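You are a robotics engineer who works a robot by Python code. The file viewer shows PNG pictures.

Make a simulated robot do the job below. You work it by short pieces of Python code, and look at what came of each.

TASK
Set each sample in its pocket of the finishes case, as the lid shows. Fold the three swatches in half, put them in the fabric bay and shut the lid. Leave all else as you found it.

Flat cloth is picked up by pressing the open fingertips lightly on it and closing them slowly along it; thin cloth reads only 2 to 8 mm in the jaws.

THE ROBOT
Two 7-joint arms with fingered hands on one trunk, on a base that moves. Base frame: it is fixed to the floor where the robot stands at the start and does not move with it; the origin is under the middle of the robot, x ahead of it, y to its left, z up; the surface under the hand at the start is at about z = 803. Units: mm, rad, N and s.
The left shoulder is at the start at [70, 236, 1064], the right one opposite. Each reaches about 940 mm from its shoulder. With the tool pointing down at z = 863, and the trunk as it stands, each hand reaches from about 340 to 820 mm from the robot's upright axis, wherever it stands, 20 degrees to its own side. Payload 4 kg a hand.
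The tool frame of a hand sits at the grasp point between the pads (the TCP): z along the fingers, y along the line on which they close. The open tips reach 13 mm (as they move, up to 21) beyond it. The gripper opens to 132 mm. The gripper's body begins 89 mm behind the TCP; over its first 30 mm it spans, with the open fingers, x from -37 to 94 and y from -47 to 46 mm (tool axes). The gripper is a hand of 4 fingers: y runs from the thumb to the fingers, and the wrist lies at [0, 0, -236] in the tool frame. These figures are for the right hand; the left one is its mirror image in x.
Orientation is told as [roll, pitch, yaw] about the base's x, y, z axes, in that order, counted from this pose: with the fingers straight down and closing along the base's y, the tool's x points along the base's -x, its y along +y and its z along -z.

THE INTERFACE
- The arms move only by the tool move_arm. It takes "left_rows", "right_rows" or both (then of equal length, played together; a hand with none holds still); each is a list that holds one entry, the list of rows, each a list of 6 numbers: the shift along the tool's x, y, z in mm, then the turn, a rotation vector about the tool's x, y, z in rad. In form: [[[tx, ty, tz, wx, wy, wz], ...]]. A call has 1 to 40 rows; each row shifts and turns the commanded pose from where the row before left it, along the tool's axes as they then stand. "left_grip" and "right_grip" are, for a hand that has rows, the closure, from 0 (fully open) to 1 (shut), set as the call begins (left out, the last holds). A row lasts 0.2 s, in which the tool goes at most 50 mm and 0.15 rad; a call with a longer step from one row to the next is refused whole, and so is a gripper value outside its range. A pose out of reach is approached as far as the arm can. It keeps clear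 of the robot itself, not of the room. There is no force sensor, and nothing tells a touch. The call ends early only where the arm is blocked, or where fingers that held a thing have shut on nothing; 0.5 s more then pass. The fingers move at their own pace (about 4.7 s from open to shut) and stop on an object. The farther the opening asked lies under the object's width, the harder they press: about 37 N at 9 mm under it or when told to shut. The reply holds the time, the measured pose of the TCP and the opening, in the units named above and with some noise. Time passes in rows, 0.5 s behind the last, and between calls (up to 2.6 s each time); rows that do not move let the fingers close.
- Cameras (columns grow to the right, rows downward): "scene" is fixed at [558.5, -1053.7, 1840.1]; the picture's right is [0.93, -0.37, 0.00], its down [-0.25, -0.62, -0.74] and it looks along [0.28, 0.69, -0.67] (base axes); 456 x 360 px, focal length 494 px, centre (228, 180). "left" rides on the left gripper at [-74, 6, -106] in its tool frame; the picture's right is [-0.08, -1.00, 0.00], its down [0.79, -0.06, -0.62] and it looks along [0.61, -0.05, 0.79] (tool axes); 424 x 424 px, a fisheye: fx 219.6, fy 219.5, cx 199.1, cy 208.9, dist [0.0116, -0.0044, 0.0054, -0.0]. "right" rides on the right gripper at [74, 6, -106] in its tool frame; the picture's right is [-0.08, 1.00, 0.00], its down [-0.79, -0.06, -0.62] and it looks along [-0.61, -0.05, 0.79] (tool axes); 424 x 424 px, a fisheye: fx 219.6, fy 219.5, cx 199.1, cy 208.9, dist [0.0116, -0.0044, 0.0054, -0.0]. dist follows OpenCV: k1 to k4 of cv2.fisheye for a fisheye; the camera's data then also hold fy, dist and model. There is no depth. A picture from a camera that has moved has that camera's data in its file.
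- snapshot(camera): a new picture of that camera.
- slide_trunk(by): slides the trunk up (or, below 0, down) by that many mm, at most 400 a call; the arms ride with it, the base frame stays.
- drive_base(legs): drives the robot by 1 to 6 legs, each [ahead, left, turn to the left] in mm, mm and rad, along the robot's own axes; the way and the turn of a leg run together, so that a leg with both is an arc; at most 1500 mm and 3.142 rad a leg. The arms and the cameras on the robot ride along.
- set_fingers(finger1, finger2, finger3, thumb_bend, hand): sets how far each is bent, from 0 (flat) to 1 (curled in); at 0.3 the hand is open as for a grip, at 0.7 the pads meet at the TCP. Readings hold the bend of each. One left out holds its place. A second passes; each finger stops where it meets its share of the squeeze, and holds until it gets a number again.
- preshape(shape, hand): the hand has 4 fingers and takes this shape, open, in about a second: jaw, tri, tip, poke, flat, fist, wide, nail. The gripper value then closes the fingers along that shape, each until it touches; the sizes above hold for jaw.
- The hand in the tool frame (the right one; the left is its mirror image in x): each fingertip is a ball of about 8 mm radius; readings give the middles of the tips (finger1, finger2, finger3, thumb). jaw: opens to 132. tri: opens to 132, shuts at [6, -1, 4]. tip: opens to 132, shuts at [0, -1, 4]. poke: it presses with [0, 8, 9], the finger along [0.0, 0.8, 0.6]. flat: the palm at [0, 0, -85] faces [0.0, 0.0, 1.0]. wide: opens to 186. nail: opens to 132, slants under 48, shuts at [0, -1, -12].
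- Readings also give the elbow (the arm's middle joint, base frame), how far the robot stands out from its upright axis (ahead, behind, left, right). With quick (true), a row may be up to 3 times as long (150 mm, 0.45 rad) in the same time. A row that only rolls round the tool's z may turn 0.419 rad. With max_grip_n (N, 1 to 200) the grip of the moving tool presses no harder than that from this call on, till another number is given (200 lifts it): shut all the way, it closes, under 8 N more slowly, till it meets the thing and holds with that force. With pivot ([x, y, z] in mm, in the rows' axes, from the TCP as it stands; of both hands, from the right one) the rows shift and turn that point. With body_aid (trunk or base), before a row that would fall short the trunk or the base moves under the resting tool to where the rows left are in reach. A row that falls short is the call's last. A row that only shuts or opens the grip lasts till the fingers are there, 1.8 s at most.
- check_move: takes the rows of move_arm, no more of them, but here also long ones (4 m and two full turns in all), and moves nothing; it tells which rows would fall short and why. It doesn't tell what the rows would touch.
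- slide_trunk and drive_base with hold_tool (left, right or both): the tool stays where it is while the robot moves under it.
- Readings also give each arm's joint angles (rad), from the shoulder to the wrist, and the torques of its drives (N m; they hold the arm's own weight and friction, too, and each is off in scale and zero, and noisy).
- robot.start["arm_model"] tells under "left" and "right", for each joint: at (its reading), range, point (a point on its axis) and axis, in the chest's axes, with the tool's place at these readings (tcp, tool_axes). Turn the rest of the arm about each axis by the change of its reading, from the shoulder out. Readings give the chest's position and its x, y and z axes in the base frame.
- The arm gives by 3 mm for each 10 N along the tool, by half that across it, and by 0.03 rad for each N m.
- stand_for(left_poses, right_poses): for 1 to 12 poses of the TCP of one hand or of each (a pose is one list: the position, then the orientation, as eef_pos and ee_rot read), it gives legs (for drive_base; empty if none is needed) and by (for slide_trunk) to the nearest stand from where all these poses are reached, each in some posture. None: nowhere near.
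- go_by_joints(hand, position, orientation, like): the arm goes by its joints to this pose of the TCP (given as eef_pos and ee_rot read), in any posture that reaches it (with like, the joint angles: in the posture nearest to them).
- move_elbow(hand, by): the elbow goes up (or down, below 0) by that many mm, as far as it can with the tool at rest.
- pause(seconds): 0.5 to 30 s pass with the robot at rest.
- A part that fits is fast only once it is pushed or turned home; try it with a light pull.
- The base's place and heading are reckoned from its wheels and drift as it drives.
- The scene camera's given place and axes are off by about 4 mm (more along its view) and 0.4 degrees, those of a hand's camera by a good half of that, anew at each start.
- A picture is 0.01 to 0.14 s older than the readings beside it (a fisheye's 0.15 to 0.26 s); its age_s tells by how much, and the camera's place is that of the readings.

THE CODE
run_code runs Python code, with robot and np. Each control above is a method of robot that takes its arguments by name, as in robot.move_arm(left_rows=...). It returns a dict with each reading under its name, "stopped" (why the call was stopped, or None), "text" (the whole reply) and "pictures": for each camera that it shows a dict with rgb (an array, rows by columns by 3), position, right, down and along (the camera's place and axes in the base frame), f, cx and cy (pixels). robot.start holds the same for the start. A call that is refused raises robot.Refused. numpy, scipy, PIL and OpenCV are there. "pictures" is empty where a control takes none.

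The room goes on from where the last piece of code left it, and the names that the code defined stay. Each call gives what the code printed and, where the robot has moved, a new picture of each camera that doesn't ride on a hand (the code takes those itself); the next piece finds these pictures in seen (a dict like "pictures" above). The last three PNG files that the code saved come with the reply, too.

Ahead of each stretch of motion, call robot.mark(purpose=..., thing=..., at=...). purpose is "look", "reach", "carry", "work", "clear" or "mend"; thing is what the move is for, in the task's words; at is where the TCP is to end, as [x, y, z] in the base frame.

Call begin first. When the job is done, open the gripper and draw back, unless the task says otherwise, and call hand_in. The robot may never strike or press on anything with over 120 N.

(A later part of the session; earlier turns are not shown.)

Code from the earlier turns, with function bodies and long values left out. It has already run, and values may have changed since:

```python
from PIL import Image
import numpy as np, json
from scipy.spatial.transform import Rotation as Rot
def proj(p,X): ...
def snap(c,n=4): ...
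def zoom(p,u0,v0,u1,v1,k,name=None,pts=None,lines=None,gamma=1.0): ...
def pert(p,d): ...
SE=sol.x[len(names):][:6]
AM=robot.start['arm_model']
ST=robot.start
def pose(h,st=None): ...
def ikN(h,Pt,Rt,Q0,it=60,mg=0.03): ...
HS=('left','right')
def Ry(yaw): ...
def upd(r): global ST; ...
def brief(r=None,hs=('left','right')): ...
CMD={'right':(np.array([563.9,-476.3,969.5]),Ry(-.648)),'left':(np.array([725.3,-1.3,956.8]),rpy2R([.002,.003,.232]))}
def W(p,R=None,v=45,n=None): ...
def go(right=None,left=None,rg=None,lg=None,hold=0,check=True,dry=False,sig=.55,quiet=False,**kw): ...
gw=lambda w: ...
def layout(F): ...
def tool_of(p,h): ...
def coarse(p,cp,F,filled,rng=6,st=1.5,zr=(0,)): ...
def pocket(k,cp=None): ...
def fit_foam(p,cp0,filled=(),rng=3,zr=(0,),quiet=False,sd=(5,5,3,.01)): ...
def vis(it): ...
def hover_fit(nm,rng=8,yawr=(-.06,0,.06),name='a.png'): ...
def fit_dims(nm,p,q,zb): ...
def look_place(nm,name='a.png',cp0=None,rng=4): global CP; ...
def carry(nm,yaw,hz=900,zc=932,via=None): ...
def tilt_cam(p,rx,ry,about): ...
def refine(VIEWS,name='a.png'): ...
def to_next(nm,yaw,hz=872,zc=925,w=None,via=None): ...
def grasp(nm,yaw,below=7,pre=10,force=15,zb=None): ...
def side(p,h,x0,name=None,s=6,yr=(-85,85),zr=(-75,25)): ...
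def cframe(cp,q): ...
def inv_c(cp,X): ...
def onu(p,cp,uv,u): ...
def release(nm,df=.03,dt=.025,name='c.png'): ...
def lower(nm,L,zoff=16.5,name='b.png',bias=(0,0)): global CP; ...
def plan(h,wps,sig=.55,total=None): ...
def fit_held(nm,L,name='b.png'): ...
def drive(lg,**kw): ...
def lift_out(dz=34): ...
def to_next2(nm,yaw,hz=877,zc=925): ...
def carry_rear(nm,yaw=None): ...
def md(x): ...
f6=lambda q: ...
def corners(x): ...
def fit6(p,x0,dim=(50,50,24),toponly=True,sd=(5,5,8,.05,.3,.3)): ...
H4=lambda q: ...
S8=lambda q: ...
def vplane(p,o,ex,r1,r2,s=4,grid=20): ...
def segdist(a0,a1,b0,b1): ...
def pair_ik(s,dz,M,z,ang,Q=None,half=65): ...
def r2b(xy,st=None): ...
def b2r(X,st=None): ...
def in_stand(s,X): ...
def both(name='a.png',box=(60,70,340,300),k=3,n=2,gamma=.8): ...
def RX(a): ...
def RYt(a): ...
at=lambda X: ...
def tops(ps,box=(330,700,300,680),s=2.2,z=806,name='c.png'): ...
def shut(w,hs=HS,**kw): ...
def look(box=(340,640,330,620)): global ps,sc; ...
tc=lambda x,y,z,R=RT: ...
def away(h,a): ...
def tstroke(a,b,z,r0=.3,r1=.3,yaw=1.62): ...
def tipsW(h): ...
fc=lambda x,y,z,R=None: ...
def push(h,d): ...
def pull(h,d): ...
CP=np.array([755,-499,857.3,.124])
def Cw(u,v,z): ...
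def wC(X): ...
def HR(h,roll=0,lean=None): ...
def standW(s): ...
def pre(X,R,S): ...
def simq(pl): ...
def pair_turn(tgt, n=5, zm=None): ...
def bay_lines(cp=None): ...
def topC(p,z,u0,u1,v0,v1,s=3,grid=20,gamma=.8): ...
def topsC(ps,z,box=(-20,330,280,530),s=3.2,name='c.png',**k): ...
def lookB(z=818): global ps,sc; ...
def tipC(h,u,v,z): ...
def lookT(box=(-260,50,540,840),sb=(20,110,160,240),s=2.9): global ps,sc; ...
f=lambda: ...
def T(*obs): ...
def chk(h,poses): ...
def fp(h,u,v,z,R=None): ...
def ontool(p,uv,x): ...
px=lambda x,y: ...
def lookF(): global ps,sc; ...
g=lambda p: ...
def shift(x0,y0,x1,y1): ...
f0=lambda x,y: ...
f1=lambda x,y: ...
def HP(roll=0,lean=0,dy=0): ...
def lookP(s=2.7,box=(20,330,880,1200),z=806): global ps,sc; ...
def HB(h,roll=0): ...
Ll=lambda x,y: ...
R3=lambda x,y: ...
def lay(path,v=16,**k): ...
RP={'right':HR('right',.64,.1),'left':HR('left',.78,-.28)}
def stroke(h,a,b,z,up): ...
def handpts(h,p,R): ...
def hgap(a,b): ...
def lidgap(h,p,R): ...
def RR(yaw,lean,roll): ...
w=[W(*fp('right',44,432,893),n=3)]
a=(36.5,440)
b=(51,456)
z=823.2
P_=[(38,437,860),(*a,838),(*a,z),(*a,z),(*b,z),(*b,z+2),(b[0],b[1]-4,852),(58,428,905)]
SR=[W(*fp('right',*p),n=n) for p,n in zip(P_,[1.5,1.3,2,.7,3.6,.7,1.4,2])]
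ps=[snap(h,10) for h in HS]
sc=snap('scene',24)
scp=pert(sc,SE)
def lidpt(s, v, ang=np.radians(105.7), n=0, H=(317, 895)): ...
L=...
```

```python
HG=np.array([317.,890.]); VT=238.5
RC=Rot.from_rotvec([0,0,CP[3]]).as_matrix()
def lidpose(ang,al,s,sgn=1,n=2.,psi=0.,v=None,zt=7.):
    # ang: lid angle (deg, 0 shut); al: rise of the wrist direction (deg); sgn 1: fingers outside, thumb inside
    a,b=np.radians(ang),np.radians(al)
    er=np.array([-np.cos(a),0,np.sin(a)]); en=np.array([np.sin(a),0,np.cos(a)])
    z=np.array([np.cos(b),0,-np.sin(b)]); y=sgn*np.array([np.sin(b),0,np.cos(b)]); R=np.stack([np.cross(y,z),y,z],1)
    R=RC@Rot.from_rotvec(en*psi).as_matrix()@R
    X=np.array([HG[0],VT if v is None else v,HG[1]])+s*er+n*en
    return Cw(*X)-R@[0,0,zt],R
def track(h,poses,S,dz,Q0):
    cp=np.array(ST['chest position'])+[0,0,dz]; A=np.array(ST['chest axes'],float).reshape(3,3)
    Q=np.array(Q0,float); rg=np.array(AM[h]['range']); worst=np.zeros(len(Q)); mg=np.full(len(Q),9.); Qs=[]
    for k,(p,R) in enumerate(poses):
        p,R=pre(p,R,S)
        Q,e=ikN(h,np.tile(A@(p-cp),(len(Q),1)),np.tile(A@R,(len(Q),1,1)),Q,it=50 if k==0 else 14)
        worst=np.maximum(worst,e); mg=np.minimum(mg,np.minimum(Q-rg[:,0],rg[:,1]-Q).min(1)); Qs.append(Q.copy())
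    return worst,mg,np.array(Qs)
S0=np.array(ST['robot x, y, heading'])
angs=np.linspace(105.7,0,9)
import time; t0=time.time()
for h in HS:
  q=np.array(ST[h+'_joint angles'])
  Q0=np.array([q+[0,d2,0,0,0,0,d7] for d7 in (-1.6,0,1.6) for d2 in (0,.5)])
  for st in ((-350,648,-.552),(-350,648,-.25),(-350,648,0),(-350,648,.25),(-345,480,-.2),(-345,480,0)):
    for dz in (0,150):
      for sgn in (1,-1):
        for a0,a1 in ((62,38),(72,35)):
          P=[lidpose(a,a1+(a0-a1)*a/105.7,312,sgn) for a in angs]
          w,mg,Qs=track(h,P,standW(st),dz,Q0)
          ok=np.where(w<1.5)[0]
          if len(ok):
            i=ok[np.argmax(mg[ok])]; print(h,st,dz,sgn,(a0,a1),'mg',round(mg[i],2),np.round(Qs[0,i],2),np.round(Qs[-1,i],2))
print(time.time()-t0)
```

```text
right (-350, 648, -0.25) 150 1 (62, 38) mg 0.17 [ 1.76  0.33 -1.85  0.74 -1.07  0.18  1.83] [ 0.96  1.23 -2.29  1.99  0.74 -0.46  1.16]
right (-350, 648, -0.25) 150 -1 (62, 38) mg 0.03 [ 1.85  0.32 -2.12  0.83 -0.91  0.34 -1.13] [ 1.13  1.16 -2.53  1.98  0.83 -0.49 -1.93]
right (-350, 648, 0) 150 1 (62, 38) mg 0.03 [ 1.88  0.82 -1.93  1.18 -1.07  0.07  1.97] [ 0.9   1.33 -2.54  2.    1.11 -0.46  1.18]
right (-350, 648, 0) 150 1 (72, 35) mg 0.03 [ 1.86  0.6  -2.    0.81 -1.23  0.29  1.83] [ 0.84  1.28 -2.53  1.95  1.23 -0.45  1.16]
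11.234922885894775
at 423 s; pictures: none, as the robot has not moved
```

```python
t0=time.time(); out=[]
h='right'; q=np.array(ST[h+'_joint angles'])
Q0=np.array([[1.76,.33,-1.85,.74,-1.07,.18,1.83],[1.4,.5,-1.3,.8,-.5,.2,1.5],[1.0,.3,-.8,.9,0,.5,1.2],[1.9,.8,-2.2,1.0,-1,0,1.8]])
angs=np.linspace(105.7,0,8)
for st in ((-350,648,-.552),(-350,648,-.4),(-350,648,-.25),(-350,648,-.1),(-345,560,-.25),(-345,480,-.2)):
    for dz in (0,100,190):
        for psi in (0,-.2,-.4):
          for a0,a1 in ((52,40),(62,40),(70,40)):
            P=[lidpose(a,a1+(a0-a1)*a/105.7,312,1,psi=psi) for a in angs]
            w,mg,Qs=track(h,P,standW(st),dz,Q0)
            ok=np.where(w<1.5)[0]
            if len(ok):
                i=ok[np.argmax(mg[ok])]; out.append((round(mg[i],2),st,dz,psi,(a0,a1),np.round(Qs[0,i],2),np.round(Qs[-1,i],2)))
out.sort(key=lambda o:-o[0])
for o in out[:45]: print(*o)
print(time.time()-t0,len(out))
```

```text
0.32 (-350, 648, -0.4) 190 0 (52, 40) [ 1.53  0.25 -1.48  0.78 -0.93 -0.15  1.62] [ 0.62  1.1  -1.76  1.84  0.42 -0.41  1.1 ]
0.27 (-350, 648, -0.552) 190 -0.2 (52, 40) [ 1.49 -0.13 -1.22  0.36 -0.89 -0.36  1.12] [ 0.53  0.91 -1.56  1.82  0.36 -0.59  1.05]
0.27 (-350, 648, -0.4) 190 -0.2 (52, 40) [ 1.55  0.24 -1.53  0.85 -0.93 -0.28  1.56] [ 0.73  1.02 -1.95  1.87  0.62 -0.65  1.18]
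0.27 (-350, 648, -0.4) 190 -0.2 (62, 40) [ 1.67 -0.09 -2.04  0.35 -0.99  0.26  1.7 ] [ 0.93  0.96 -2.23  1.86  0.7  -0.69  1.28]
0.26 (-350, 648, -0.552) 190 0 (52, 40) [ 1.63 -0.15 -2.04  0.41 -0.72  0.35  1.89] [ 1.02  0.89 -2.18  1.77  0.43 -0.44  1.26]
0.25 (-350, 648, -0.4) 190 0 (62, 40) [ 1.66 -0.09 -2.22  0.28 -0.87  0.58  1.91] [ 0.74  1.09 -1.91  1.84  0.47 -0.42  1.15]
0.24 (-350, 648, -0.25) 190 0 (52, 40) [ 1.33  0.51 -1.04  1.01 -1.08 -0.46  1.51] [ 0.14  1.21 -1.3   1.89  0.47 -0.37  1.03]
0.24 (-350, 648, -0.25) 190 0 (62, 40) [ 1.6   0.34 -1.52  0.67 -1.14 -0.07  1.64] [ 0.59  1.21 -1.87  1.88  0.61 -0.42  1.14]
0.22 (-350, 648, -0.552) 100 0 (52, 40) [ 1.77 -0.19 -2.07  0.34 -0.82  0.48  1.89] [ 1.05  1.09 -1.97  2.04  0.19 -0.52  1.23]
0.22 (-350, 648, -0.552) 100 -0.2 (52, 40) [ 1.77 -0.17 -1.92  0.42 -0.91  0.21  1.68] [ 1.11  1.   -2.12  2.08  0.37 -0.77  1.31]
0.2 (-350, 648, -0.25) 190 0 (70, 40) [ 1.7   0.04 -2.37  0.31 -0.96  0.73  1.93] [ 0.75  1.18 -2.08  1.88  0.67 -0.44  1.18]
0.19 (-350, 648, -0.25) 190 -0.2 (52, 40) [ 1.7   0.5  -1.86  1.14 -0.85 -0.19  1.85] [ 0.93  1.04 -2.37  1.9   0.9  -0.72  1.29]
0.19 (-350, 648, -0.25) 190 -0.2 (62, 40) [ 1.73  0.31 -1.91  0.84 -1.02  0.01  1.82] [ 0.93  1.04 -2.37  1.9   0.9  -0.72  1.29]
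0.19 (-350, 648, -0.25) 190 -0.2 (70, 40) [ 1.71  0.03 -2.23  0.38 -1.09  0.42  1.77] [ 0.92  1.05 -2.35  1.9   0.89 -0.71  1.28]
0.18 (-350, 648, -0.1) 190 0 (62, 40) [ 1.56  0.66 -1.45  0.97 -1.18 -0.17  1.73] [ 0.63  1.27 -2.09  1.89  0.85 -0.44  1.19]
0.17 (-350, 648, -0.4) 100 0 (52, 40) [ 1.68  0.22 -1.46  0.73 -1.07 -0.09  1.64] [ 0.71  1.28 -1.69  2.11  0.27 -0.51  1.14]
0.17 (-350, 648, -0.4) 100 0 (62, 40) [ 1.8  -0.12 -2.4   0.28 -0.86  0.79  2.02] [ 0.79  1.28 -1.78  2.11  0.29 -0.51  1.15]
0.16 (-350, 648, -0.1) 190 0 (52, 40) [ 1.45  0.82 -1.37  1.25 -1.   -0.29  1.77] [ 0.6   1.28 -2.06  1.89  0.84 -0.43  1.19]
0.14 (-350, 648, -0.1) 190 0 (70, 40) [ 1.64  0.45 -1.56  0.59 -1.29 -0.01  1.61] [ 0.63  1.27 -2.1   1.89  0.85 -0.44  1.19]
0.13 (-350, 648, -0.4) 100 -0.2 (62, 40) [ 1.81 -0.16 -2.28  0.29 -1.02  0.55  1.79] [ 0.89  1.18 -1.97  2.15  0.51 -0.76  1.18]
0.13 (-345, 560, -0.25) 190 0 (70, 40) [ 1.71  0.07 -1.91  0.52 -1.17  0.27  1.87] [ 0.72  1.01 -2.15  1.96  0.88 -0.64  1.02]
0.12 (-350, 648, -0.1) 190 -0.2 (62, 40) [ 1.58  0.63 -1.5   1.04 -1.2  -0.31  1.71] [ 0.61  1.19 -2.1   1.92  1.   -0.66  1.2 ]
0.12 (-345, 560, -0.25) 190 0 (52, 40) [ 1.47  0.47 -1.38  1.19 -1.03 -0.39  1.87] [ 0.44  1.06 -1.79  1.97  0.76 -0.58  0.93]
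0.12 (-345, 560, -0.25) 190 0 (62, 40) [ 1.57  0.3  -1.44  0.87 -1.19 -0.22  1.82] [ 0.45  1.06 -1.8   1.97  0.76 -0.58  0.93]
0.11 (-350, 648, -0.552) 0 0 (52, 40) [ 1.9  -0.26 -2.46  0.25 -0.64  0.87  2.22] [ 0.85  1.24 -1.42  2.27 -0.24 -0.6   1.37]
0.11 (-350, 648, -0.4) 100 -0.2 (52, 40) [ 1.69  0.21 -1.51  0.81 -1.07 -0.22  1.58] [ 0.76  1.2  -1.81  2.15  0.47 -0.75  1.15]
0.11 (-350, 648, -0.1) 190 -0.2 (52, 40) [ 1.24  0.74 -0.99  1.26 -1.13 -0.62  1.52] [ 0.12  1.22 -1.5   1.94  0.86 -0.59  1.1 ]
0.1 (-350, 648, -0.552) 0 -0.2 (52, 40) [ 1.92 -0.3  -2.38  0.27 -0.8   0.7   1.96] [ 1.04  1.17 -1.69  2.32 -0.12 -0.86  1.5 ]
0.09 (-350, 648, -0.25) 100 0 (62, 40) [ 1.84  0.29 -1.86  0.67 -1.14  0.25  1.8 ] [ 1.13  1.38 -2.32  2.16  0.56 -0.51  1.16]
0.08 (-350, 648, -0.25) 100 0 (52, 40) [ 1.8   0.52 -1.75  1.07 -0.98 -0.    1.92] [ 1.15  1.37 -2.35  2.16  0.57 -0.51  1.17]
0.07 (-345, 480, -0.2) 190 0 (52, 40) [ 1.45  0.42 -1.35  1.27 -1.1  -0.51  2.02] [ 0.75  0.77 -2.34  1.96  1.23 -0.84  0.87]
0.06 (-350, 648, -0.1) 190 -0.2 (70, 40) [ 1.77  0.43 -1.95  0.81 -1.18  0.07  1.8 ] [ 0.9   1.09 -2.5   1.91  1.12 -0.74  1.29]
0.05 (-350, 648, -0.552) 100 -0.4 (52, 40) [ 1.79 -0.15 -1.94  0.58 -0.91  0.05  1.64] [ 1.39  0.74 -2.51  2.09  0.53 -1.07  1.63]
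0.05 (-350, 648, -0.4) 0 0 (52, 40) [ 1.86  0.07 -1.51  0.41 -1.2   0.07  1.56] [ 0.83  1.46 -1.54  2.35 -0.03 -0.59  1.33]
0.04 (-350, 648, -0.552) 190 -0.4 (62, 40) [ 1.43 -0.32 -0.54  0.16 -0.4  -0.98  0.18] [ 1.18  0.61 -2.51  1.81  0.65 -0.98  1.64]
0.04 (-350, 648, -0.4) 190 -0.4 (62, 40) [ 1.69 -0.07 -2.04  0.53 -1.    0.05  1.68] [ 1.1   0.77 -2.5   1.86  0.86 -1.    1.49]
0.04 (-350, 648, -0.25) 100 -0.2 (70, 40) [ 1.84 -0.04 -2.5   0.33 -1.09  0.74  1.84] [ 0.97  1.29 -2.21  2.2   0.76 -0.75  1.14]
0.04 (-350, 648, -0.25) 190 -0.4 (62, 40) [ 1.75  0.27 -1.98  0.91 -1.03 -0.12  1.8 ] [ 1.01  0.88 -2.53  1.9   1.08 -1.    1.39]
0.04 (-350, 648, -0.25) 190 -0.4 (70, 40) [ 1.74  0.04 -2.19  0.54 -1.11  0.18  1.76] [ 1.01  0.88 -2.53  1.9   1.08 -1.    1.39]
0.03 (-350, 648, -0.552) 100 -0.4 (62, 40) [ 1.57 -0.32 -0.43  0.16 -0.45 -1.1   0.16] [ 1.4   0.73 -2.52  2.09  0.53 -1.07  1.64]
0.03 (-350, 648, -0.552) 190 -0.4 (52, 40) [ 1.65 -0.14 -1.98  0.6  -0.79 -0.05  1.64] [ 1.17  0.62 -2.5   1.81  0.65 -0.98  1.62]
0.03 (-350, 648, -0.4) 100 -0.4 (70, 40) [ 1.62 -0.18 -0.46  0.11 -0.63 -1.22  0.34] [ 0.15  1.03 -1.15  2.16  0.6  -0.92  0.85]
0.03 (-350, 648, -0.4) 190 -0.2 (70, 40) [ 1.45 -0.15 -0.26  0.16 -0.4  -1.2   0.14] [-0.44  0.24  0.    1.89 -0.24 -0.52  0.24]
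0.03 (-350, 648, -0.4) 190 -0.4 (52, 40) [ 1.55  0.22 -1.59  0.91 -0.92 -0.41  1.49] [ 1.11  0.75 -2.53  1.86  0.86 -1.    1.51]
0.03 (-350, 648, -0.4) 190 -0.4 (70, 40) [ 1.49 -0.17 -0.61  0.13 -0.64 -1.08  0.42] [ 1.11  0.76 -2.53  1.86  0.86 -1.    1.5 ]
16.423189878463745 51
at 423 s; pictures: none, as the robot has not moved
```

```python
SCb=snap('scene',12)
tab=lidpose(105.7,60,312)[0]
robot.mark(purpose='reach',thing='lid (its brass tab)',at=[float(x) for x in tab])
r=upd(robot.slide_trunk(by=190))
print(r['text'][:300])
for h in HS: CMD[h]=(CMD[h][0]+[0,0,190],CMD[h][1])
brief()
print([round(lidgap(h,*pose(h))) for h in HS],[np.round(pose(h)[0]-CMD[h][0],1) for h in HS])
if not r['stopped'] and pose('right')[0][2]>1120:
    drive([0,0,.3])
    brief()
```

```text
time_s: 425.5
left_eef_pos: [949.2, -136.1, 1151.2]
left_ee_rot: [-0.644, -0.196, 0.138]
left_width: 83.6
left_shape: fingers
left_bend: [0.08, 0.62, 0.75, 0.76]
left_fingertips: [[-22.6, 95.6, -6.8], [0.6, 21.0, 6.2], [22.7, -0.4, -0.5], [0.4, 0.2, -2.5]]
left_joint angles: [1.792, 0.569, -2.054, 1
left [949.2, -136.1, 1151.2] [-0.644, -0.196, 0.138] w 83.6 bend [0.08, 0.62, 0.75, 0.76] q [1.792, 0.569, -2.054, 1.717, -0.565, -0.129, -1.51]
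right [813.3, -133.4, 1139.9] [-0.583, 0.011, 0.373] w 83.6 bend [0.08, 0.62, 0.75, 0.77] q [1.983, -0.272, -2.175, 1.59, -1.356, 0.073, 0.955]
t 425.5 base [322.0, 97.5, -0.435] chest [331.2, 97.8, 1448.8]
[97, 257] [array([ 2. ,  1.6, -0.7]), array([ 0.4,  2.8, -3.9])]
left [991.1, 64.7, 1151.7] [-0.646, -0.197, 0.445] cmd rot [-0.65  -0.2    0.434] w 83.6
right [860.3, 25.6, 1140.6] [-0.583, 0.01, 0.681] cmd rot [-0.6    0.02   0.684] w 83.6
base [328.2, 101.0, -0.125] t 427.4
left [991.1, 64.7, 1151.7] [-0.646, -0.197, 0.445] w 83.6 bend [0.08, 0.62, 0.75, 0.76] q [1.792, 0.571, -2.054, 1.717, -0.565, -0.129, -1.51]
right [860.3, 25.6, 1140.6] [-0.583, 0.01, 0.681] w 83.6 bend [0.08, 0.62, 0.75, 0.77] q [1.983, -0.272, -2.173, 1.592, -1.358, 0.073, 0.955]
t 427.4 base [328.2, 101.0, -0.125] chest [330.4, 100.8, 1449.1]
at 427 s; pictures: scene
```

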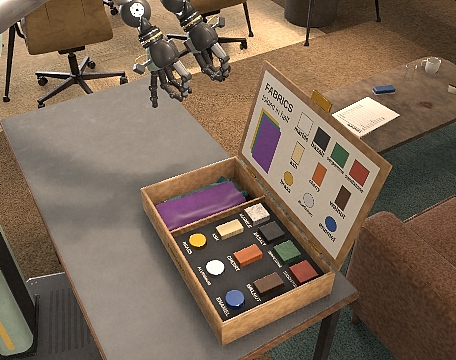

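```python
sc=snap('scene',20); zoom(sc,130,140,345,350,6,'a.png',gamma=.85)
ps=[snap(h,6) for h in HS]
Image.fromarray(np.concatenate([np.array(zoom(p,0,0,424,424,2,gamma=.8)) for p in ps],1)).save('b.png')
print([np.round(wC(pose(h)[0])) for h in HS])
pA,RA=lidpose(105.7,60,312)
pre1=pA+RC@np.array([-62,0,62.])
x0,y0,th=ST['robot x, y, heading']
def inrob(a,l,z): return np.array([x0+a*np.cos(th)-l*np.sin(th),y0+a*np.sin(th)+l*np.cos(th),z])
SL=[W(inrob(520,260,1170),Ry(th)@RYt(-.15))]
SR=[W(pre1,RA)]
print(np.round(wC(pre1)),np.round(wC(SL[0][0])))
N=len(plan('right',SR))
pl={'right':plan('right',SR,.55,N),'left':plan('left',SL,.55,N)}
o=simq(pl)
for k in range(N): print(k,np.round(wC(pl['left'][k][0])),np.round(wC(pl['right'][k][0])),round(hgap(pl['left'][k],pl['right'][k])),round(o[k][0]),round(o[k][1],2),np.round(o[k][2]['right'],2))
arc=[lidpose(a,40+20*a/105.7,312) for a in np.linspace(105.7,0,15)]
c=robot.check_move(**chk('right',pl['right']+[(pA,RA)]+arc)); print(c['text'][:600])
```

```text
[array([ 304.,  530., 1152.]), array([ 169.,  508., 1141.])]
[ 338.  239. 1258.] [ 219.  772. 1170.]
0 [ 302.  536. 1152.] [ 174.  501. 1144.] 17 124 0.0 [ 1.98 -0.26 -2.18  1.57 -1.36  0.08  0.97]
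1 [ 297.  550. 1153.] [ 183.  486. 1150.] 26 127 0.0 [ 1.98 -0.19 -2.17  1.57 -1.34  0.08  1.03]
2 [ 292.  564. 1154.] [ 193.  470. 1157.] 46 137 0.0 [ 1.98 -0.12 -2.16  1.56 -1.33  0.08  1.09]
3 [ 287.  579. 1155.] [ 203.  454. 1164.] 65 153 0.0 [ 1.98 -0.05 -2.14  1.55 -1.31  0.08  1.15]
4 [ 282.  593. 1156.] [ 213.  438. 1171.] 87 175 0.0 [ 1.98  0.02 -2.13  1.54 -1.29  0.08  1.21]
5 [ 277.  608. 1158.] [ 223.  421. 1178.] 114 201 0.0 [ 1.98  0.08 -2.12  1.53 -1.28  0.09  1.27]
6 [ 272.  622. 1159.] [ 233.  405. 1185.] 143 230 0.0 [ 1.98  0.14 -2.1   1.51 -1.26  0.09  1.33]
7 [ 266.  637. 1160.] [ 244.  389. 1192.] 173 260 0.0 [ 1.98  0.2  -2.09  1.49 -1.24  0.09  1.39]
8 [ 261.  651. 1161.] [ 254.  373. 1199.] 199 291 0.0 [ 1.97  0.26 -2.07  1.47 -1.22  0.09  1.45]
9 [ 256.  666. 1162.] [ 264.  357. 1206.] 217 323 0.0 [ 1.96  0.31 -2.05  1.45 -1.2   0.09  1.51]
10 [ 251.  680. 1163.] [ 274.  341. 1213.] 237 354 0.0 [ 1.95  0.36 -2.03  1.42 -1.18  0.09  1.58]
11 [ 246.  695. 1164.] [ 284.  325. 1220.] 259 386 0.0 [ 1.94  0.4  -2.01  1.39 -1.16  0.09  1.64]
12 [ 241.  709. 1165.] [ 294.  309. 1227.] 284 417 0.0 [ 1.93  0.45 -1.98  1.37 -1.14  0.09  1.71]
13 [ 236.  724. 1166.] [ 304.  292. 1234.] 310 448 0.0 [ 1.92  0.48 -1.96  1.34 -1.12  0.09  1.78]
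14 [ 231.  738. 1167.] [ 314.  276. 1241.] 338 479 0.0 [ 1.91  0.52 -1.93  1.31 -1.1   0.08  1.85]
15 [ 226.  753. 1169.] [ 324.  260. 1248.] 367 509 0.0 [ 1.89  0.55 -1.91  1.28 -1.07  0.08  1.93]
16 [ 221.  766. 1170.] [ 334.  245. 1255.] 395 532 0.0 [ 1.88  0.57 -1.88  1.25 -1.05  0.07  2.  ]
17 [ 219.  772. 1170.] [ 338.  239. 1258.] 408 541 0.0 [ 1.87  0.58 -1.87  1.23 -1.04  0.07  2.03]
every row is in reach
right fingertips at the last pose, as now bent (base frame): [[777.0, -229.0, 970.0], [742.0, -256.0, 903.0], [727.0, -280.0, 891.0], [722.0, -258.0, 893.0]]
at 427 s; pictures: scene, a.png, b.png
```

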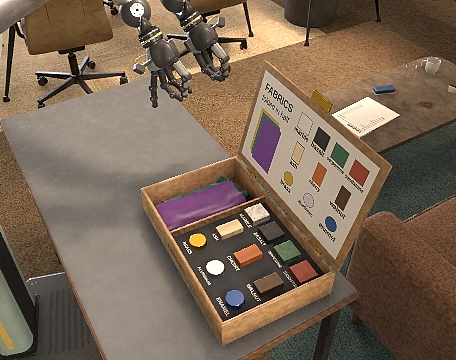

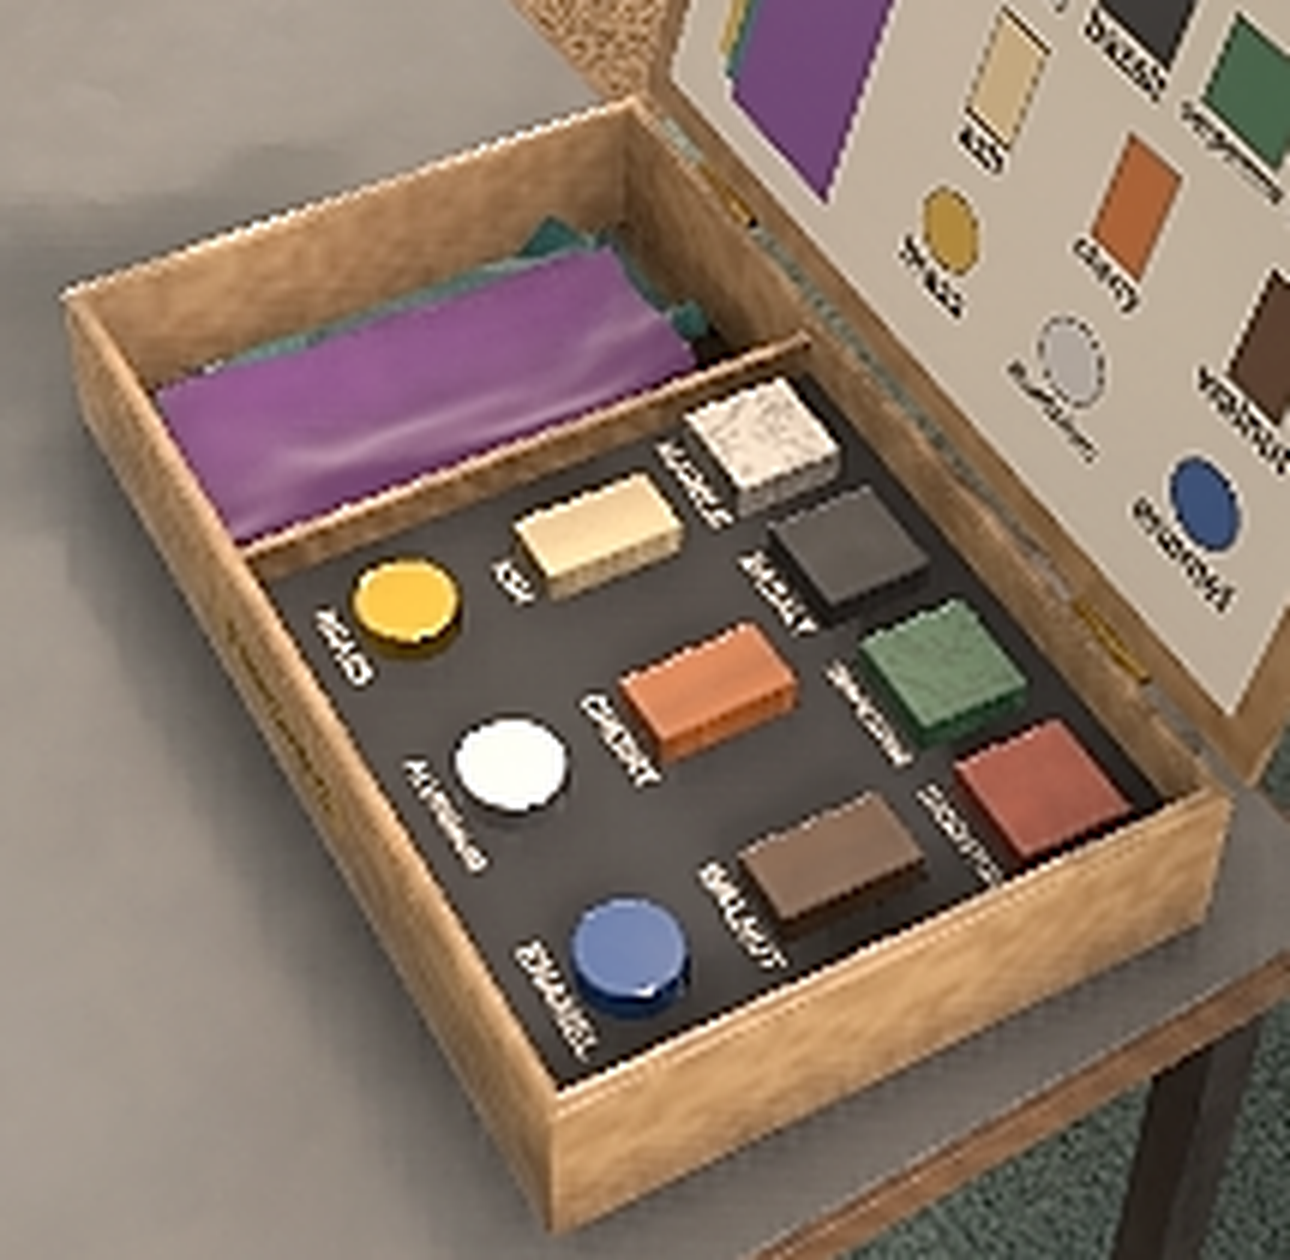

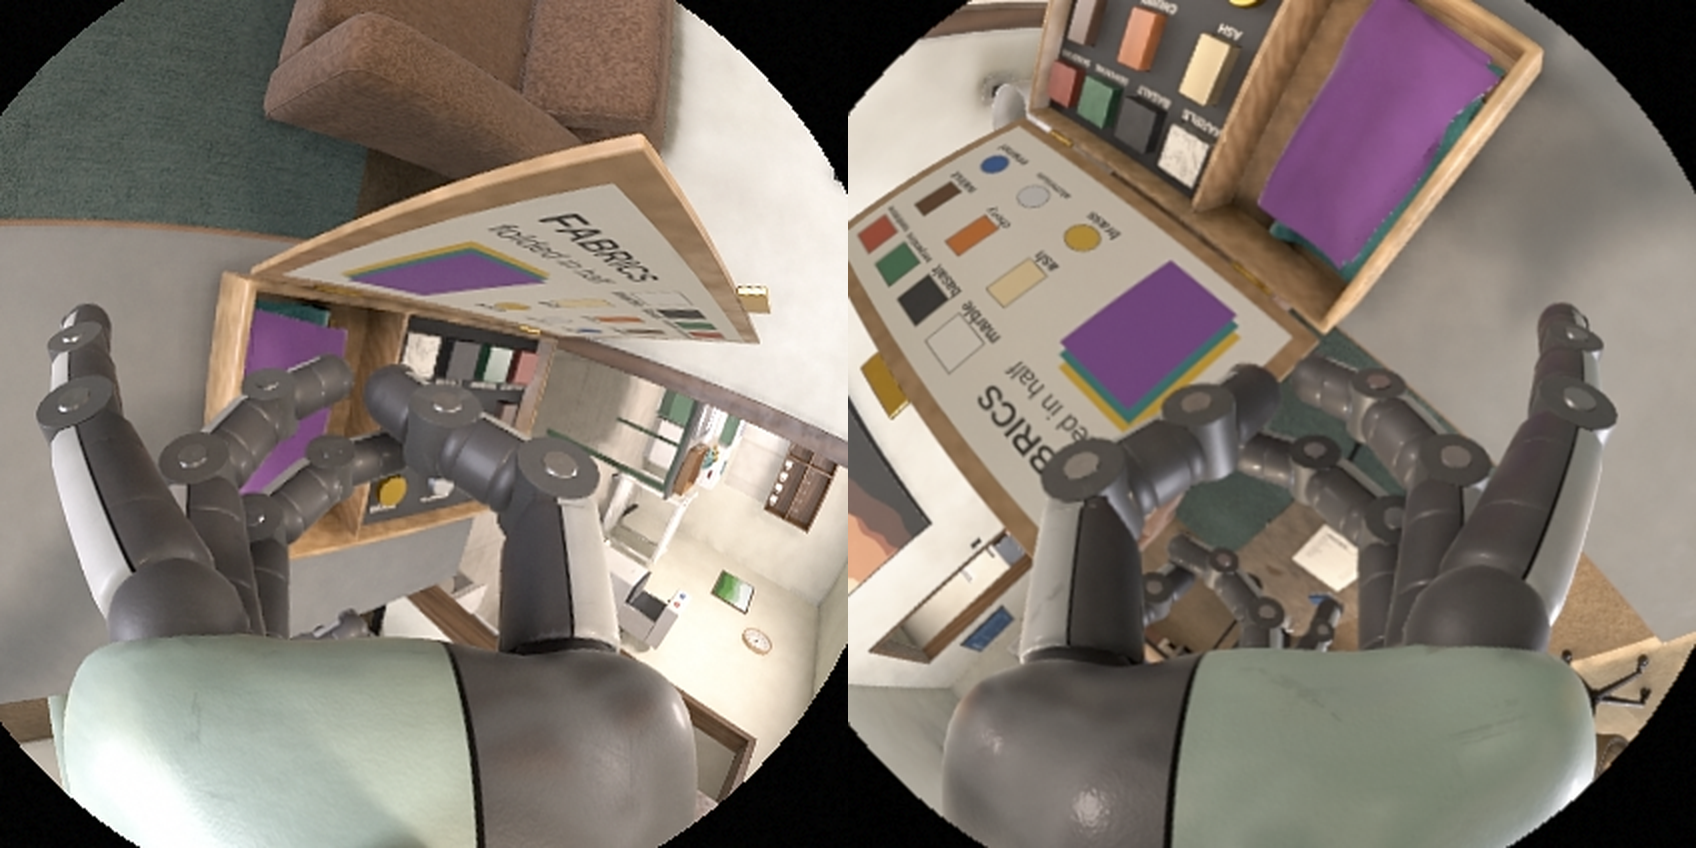

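```python
ps=[snap(h,10) for h in HS]
def lp(s,v,ang=105.7,n=-1.6):
    a=np.radians(ang); return Cw(HG[0]-s*np.cos(a)+n*np.sin(a),v,HG[1]+s*np.sin(a)+n*np.cos(a))
def model(ang=105.7):
    v0,v1=VT-247,VT+247
    return [[lp(5,v0,ang),lp(307,v0,ang),lp(307,v1,ang),lp(5,v1,ang),lp(5,v0,ang)],[lp(307,VT-35,ang,0),lp(331,VT-35,ang,0),lp(331,VT+35,ang,0),lp(307,VT+35,ang,0)],
      [Cw(HG[0]-307,v0,887),Cw(HG[0]-307,v1,887),Cw(HG[0]-5,v1,887),Cw(HG[0]-5,v0,887),Cw(HG[0]-307,v0,887)]]
zoom(ps[0],90,50,400,290,4,'a.png',lines=model(),gamma=.85)
zoom(ps[1],0,0,360,290,4,'b.png',lines=model(),gamma=.85)
Image.fromarray(np.concatenate([np.array(zoom(ps[0],355,125,400,180,14,lines=model(),gamma=.85)),np.array(zoom(ps[1],0,165,45,220,14,lines=model(),gamma=.85))],1)).save('c.png')
```

```text
at 427 s; pictures: a.png, b.png, c.png
```

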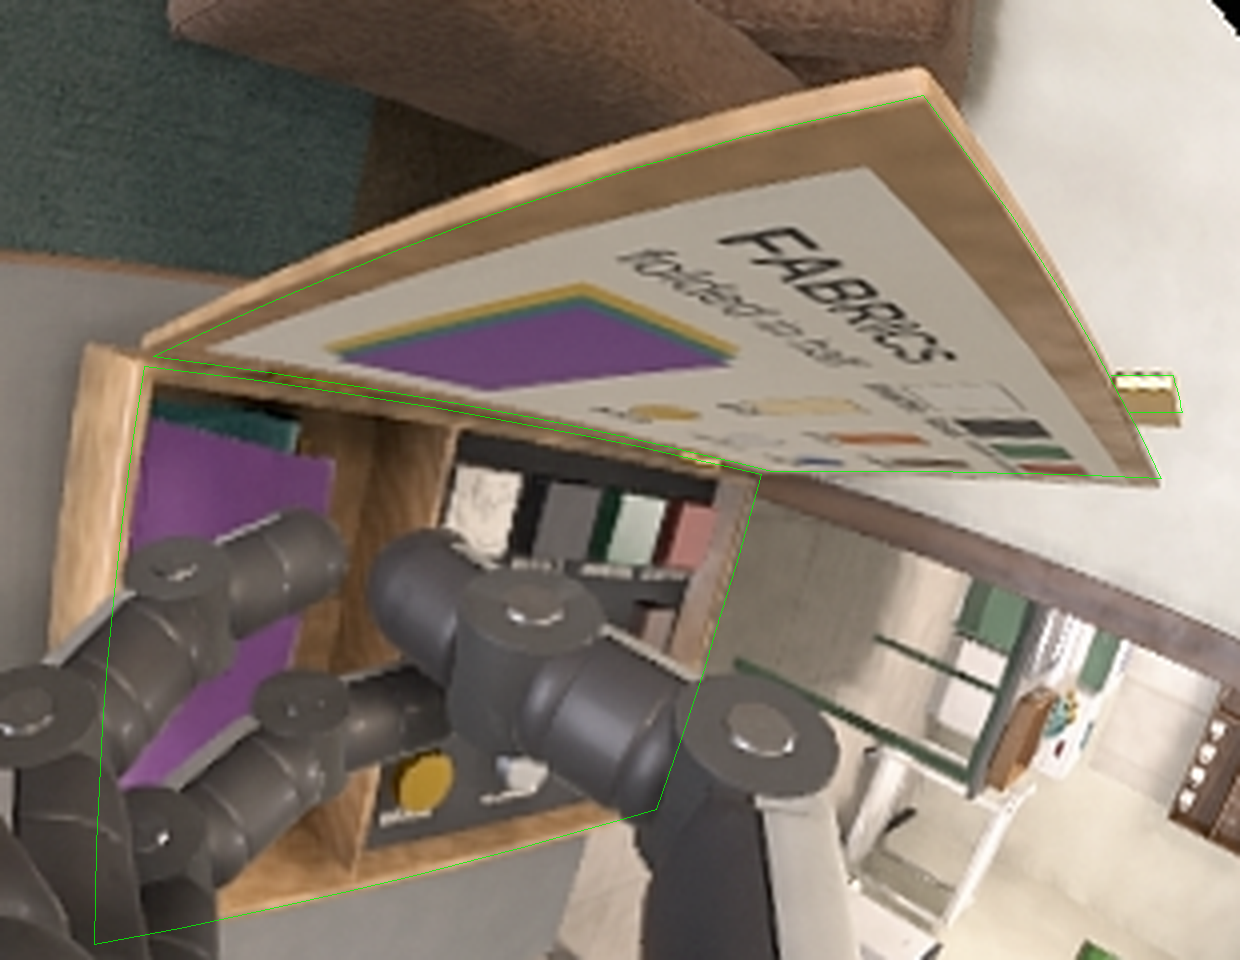

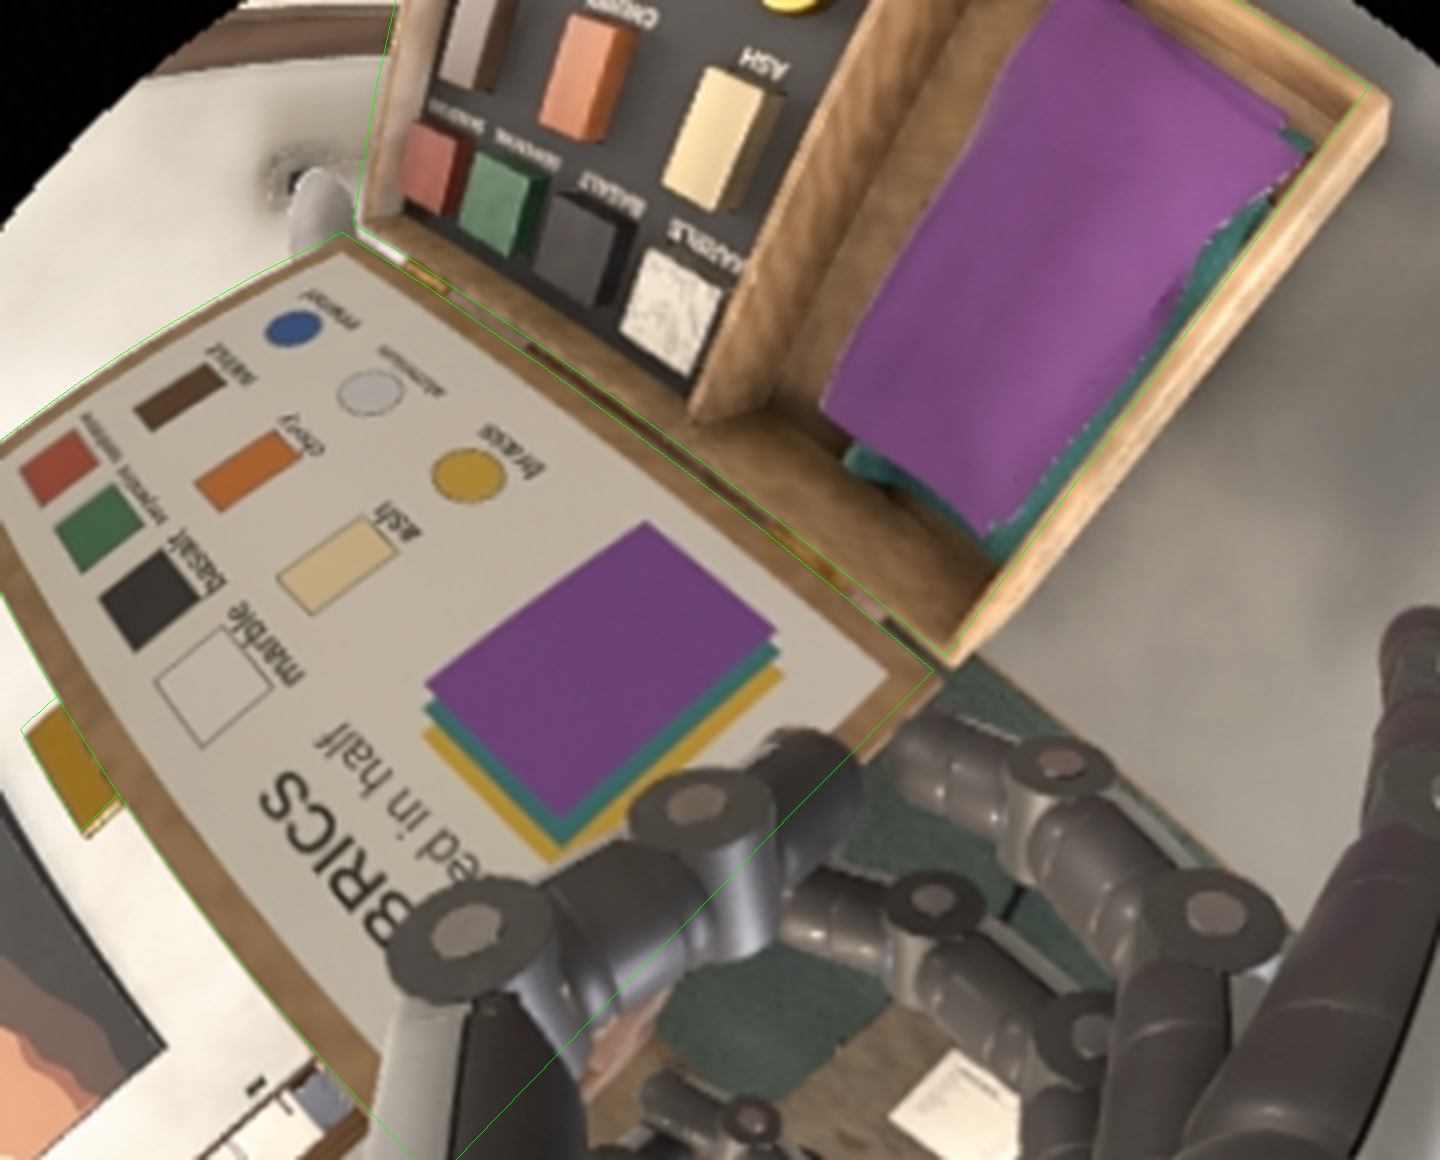

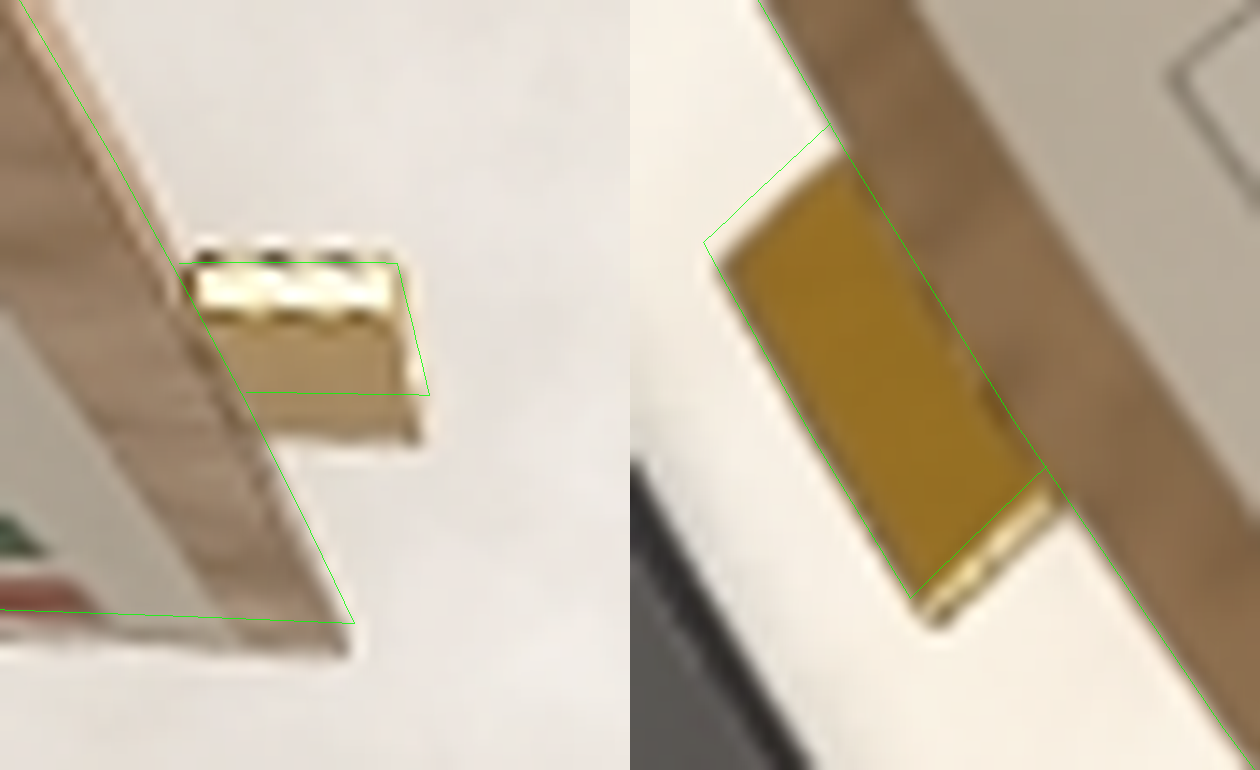

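```python
from scipy.optimize import least_squares
def mp(x,s,v,n,ang=None):
    a=np.radians(x[3] if ang is None else ang)
    u=-s*np.cos(a)+n*np.sin(a)
    return Cw(x[0]+u*np.cos(x[2])-v*np.sin(x[2]),x[1]+u*np.sin(x[2])+v*np.cos(x[2]),890+s*np.sin(a)+n*np.cos(a))
def resid(x):
    hw=x[5]; Lr=x[6]
    O=[(0,mp(x,Lr,hw,-1.6),(322.0,73.75)),(0,mp(x,Lr,-hw,-1.6),(379.4,171.3)),(0,mp(x,5,hw,-1.6),(126,135.75)),
       (0,mp(x,x[7],35,x[4]),(382.7,147.2)),(0,mp(x,x[7],-35,x[4]),(384.6,156.1)),
       (1,mp(x,5,hw,-1.6),(235,170)),(1,mp(x,5,-hw,-1.6),(85,58.5)),(1,mp(x,Lr,hw,-3,0),(346.5,24)),(1,mp(x,5,hw,-3,0),(239,166.5)),
       (1,mp(x,x[7],-35,x[4]),(5.8,183.6)),(1,mp(x,x[7],35,x[4]),(19.6,207.6))]
    return np.concatenate([proj(ps[i],X)-uv for i,X,uv in O])
f=least_squares(resid,[317,238.5,0,105.7,0,247,307,331],x_scale=[1,1,.003,.2,1,1,1,1]); print(np.round(f.x,3),np.round(f.fun,1))
XL=f.x.copy(); print(np.round(wC(mp(XL,XL[7],0,XL[4])),1))
SL=[W(inrob(540,240,1165),Ry(th)@RYt(-.15))]
SL=[W(CMD['left'][0]+(SL[0][0]-CMD['left'][0])*.45,Rot.from_matrix(CMD['left'][1]).as_matrix()@RX(-.22),n=4.5),W(*SL[0][:2],n=10)]
N=len(plan('right',SR)); pl={'right':plan('right',SR,.55,N),'left':plan('left',SL,.55,N)}; o=simq(pl)
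print([round(hgap(pl['left'][k],pl['right'][k])) for k in range(N)],[round(x[0]) for x in o])
robot.mark(purpose='reach',thing='lid (its brass tab)',at=[float(x) for x in pA])
r=go(right=SR,left=SL,rg=gw(46),lg=0.0)
p1=snap('right',10); print(r['right_fingertips'],r['right_shape'],r['right_joint angles'])
def model2(ang=None,x=None):
    x=XL if x is None else x; hw,Lr,Lt=x[5:8]; m=lambda s,v,n:mp(x,s,v,n,ang)
    return [[m(5,-hw,-1.6),m(Lr,-hw,-1.6),m(Lr,hw,-1.6),m(5,hw,-1.6),m(5,-hw,-1.6)],[m(Lr,-35,x[4]),m(Lt,-35,x[4]),m(Lt,35,x[4]),m(Lr,35,x[4])],[m(Lr,35,x[4]+6),m(Lt,35,x[4]+6),m(Lt,-35,x[4]+6)],
      [mp(x,s,v,-3,0) for s,v in ((5,-hw),(Lr,-hw),(Lr,hw),(5,hw),(5,-hw))]]
zoom(p1,0,0,424,424,3,'b.png',lines=model2(),gamma=.85)
```

```text
[318.716 244.793  -0.003 104.482  -0.769 246.832 309.307 329.945] [-0.1  0.1  1.1 -0.3 -1.4  1.1 -0.3 -0.6  0.1 -0.3 -0.3  0.1  1.3  0.  -0.2  0.4 -1.2  0.2 -1.4 -1.5  0.   0.5]
[ 400.5  244.5 1209.7]
[17, 27, 50, 70, 96, 125, 154, 182, 204, 219, 236, 255, 276, 299, 322, 347, 372, 383] [123, 124, 136, 158, 184, 213, 241, 269, 297, 326, 354, 381, 409, 436, 463, 489, 509, 517]
right rows 18 at [1060.8 -222.7 1251.3] rot [0.524, 0.017, -1.452] err [ 0.  -2.2 -6.6] [ 0.017  0.002 -0.005] w 45.6 bend [0.56, 0.56, 0.56, 0.56] t 432.2
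left rows 18 at [ 891.1  269.5 1165.3] rot [0.003, -0.145, -0.115] err [-2.8 -2.3  0.3] [0.004 0.005 0.01 ] w 131.6 bend [0.3, 0.3, 0.3, 0.3] t 432.2
[[23.1, 29.9, 5.6], [-0.2, 31.1, 5.5], [-23.3, 31.2, 5.0], [-0.1, -33.0, 3.9]] jaw [1.878, 0.592, -1.89, 1.262, -1.023, 0.072, 2.058]
at 432 s; pictures: scene, b.png
```

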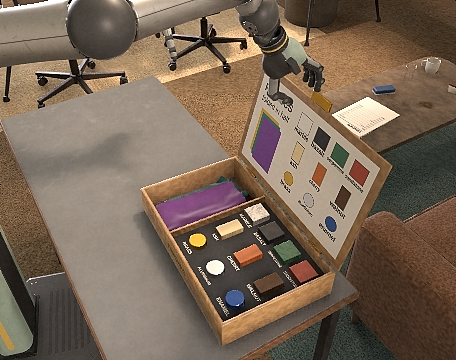

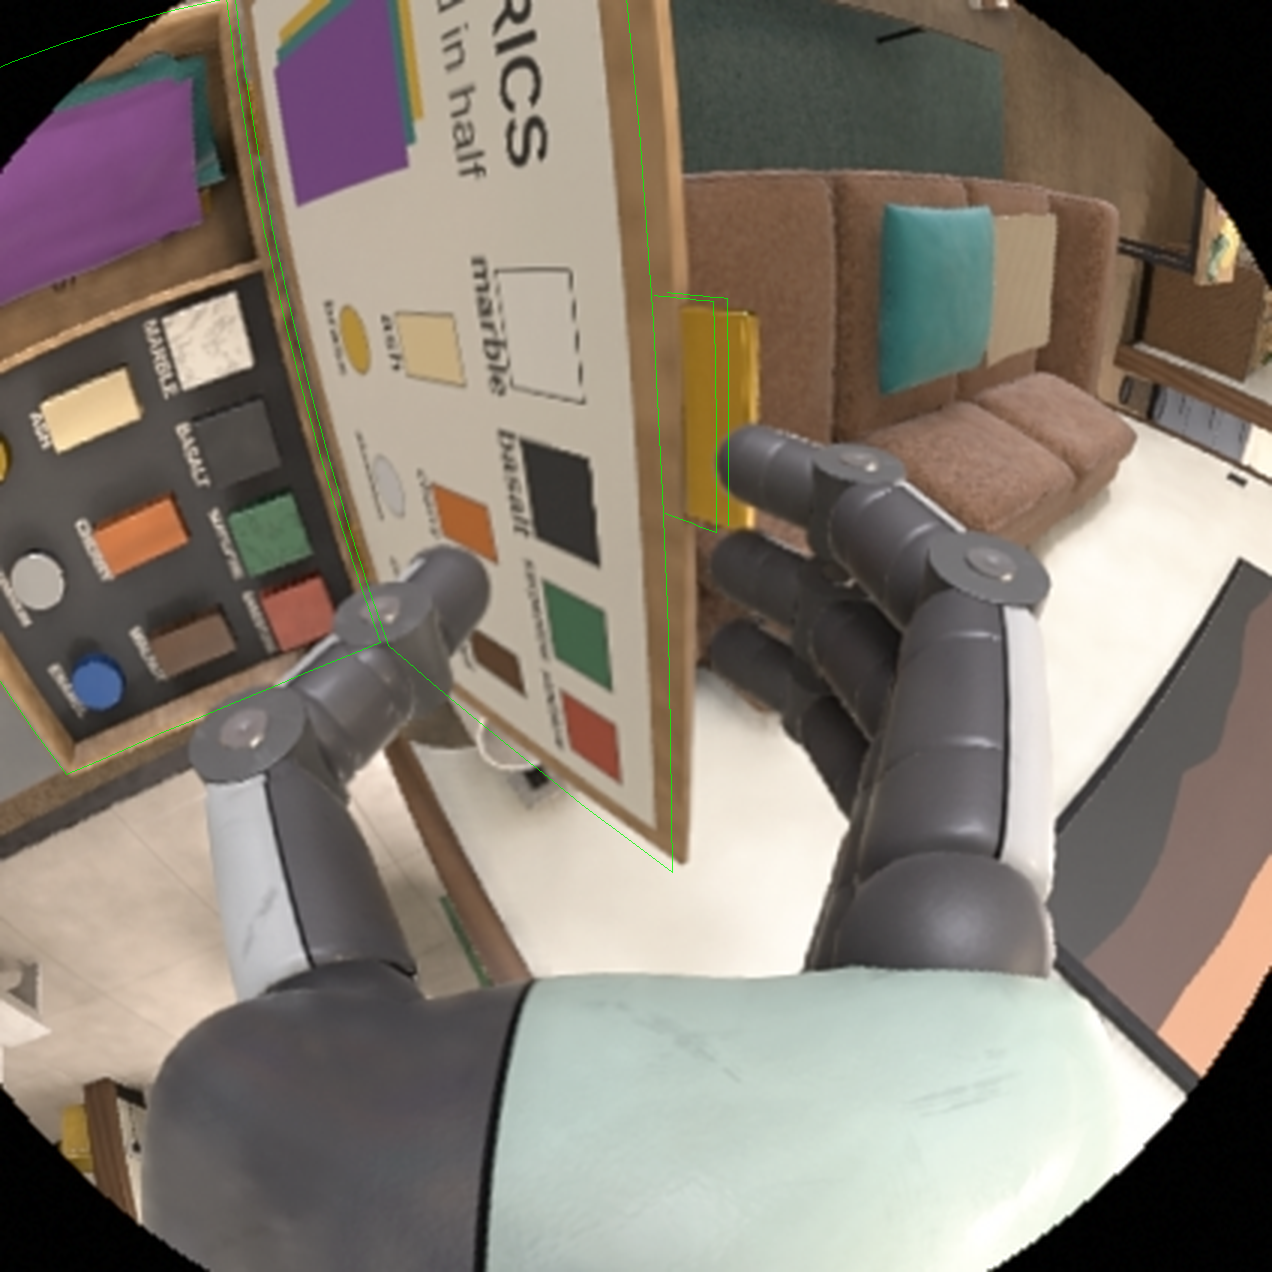

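```python
p1=snap('right',12)
zoom(p1,205,85,275,195,10,'a.png',gamma=.8)
Image.fromarray(np.concatenate([np.array(zoom(p1,200,260,250,310,10,gamma=.8)),np.array(zoom(p1,0,230,50,280,10,gamma=.8)),np.array(zoom(p1,55,0,105,50,10,gamma=.8))],1)).save('c.png')
print(wC(p1['position']), pose('right')[0]-CMD['right'][0])
for nm,X in (('tabN',mp(XL,XL[7],35,XL[4])),('tabF',mp(XL,XL[7],-35,XL[4])),('TR',mp(XL,XL[6],-XL[5],-1.6)),('FR',mp(XL,XL[6],-XL[5],-3,0))): print(nm,np.round(proj(p1,X),1))
```

```text
[ 290.15638034  309.08595074 1347.4       ] [ 0.03963259 -2.15522066 -6.58080182]
tabN [237.4 100. ]
tabF [238.4 177.1]
TR [223.6 290.2]
FR [ 21.7 257.8]
at 432 s; pictures: a.png, c.png
```

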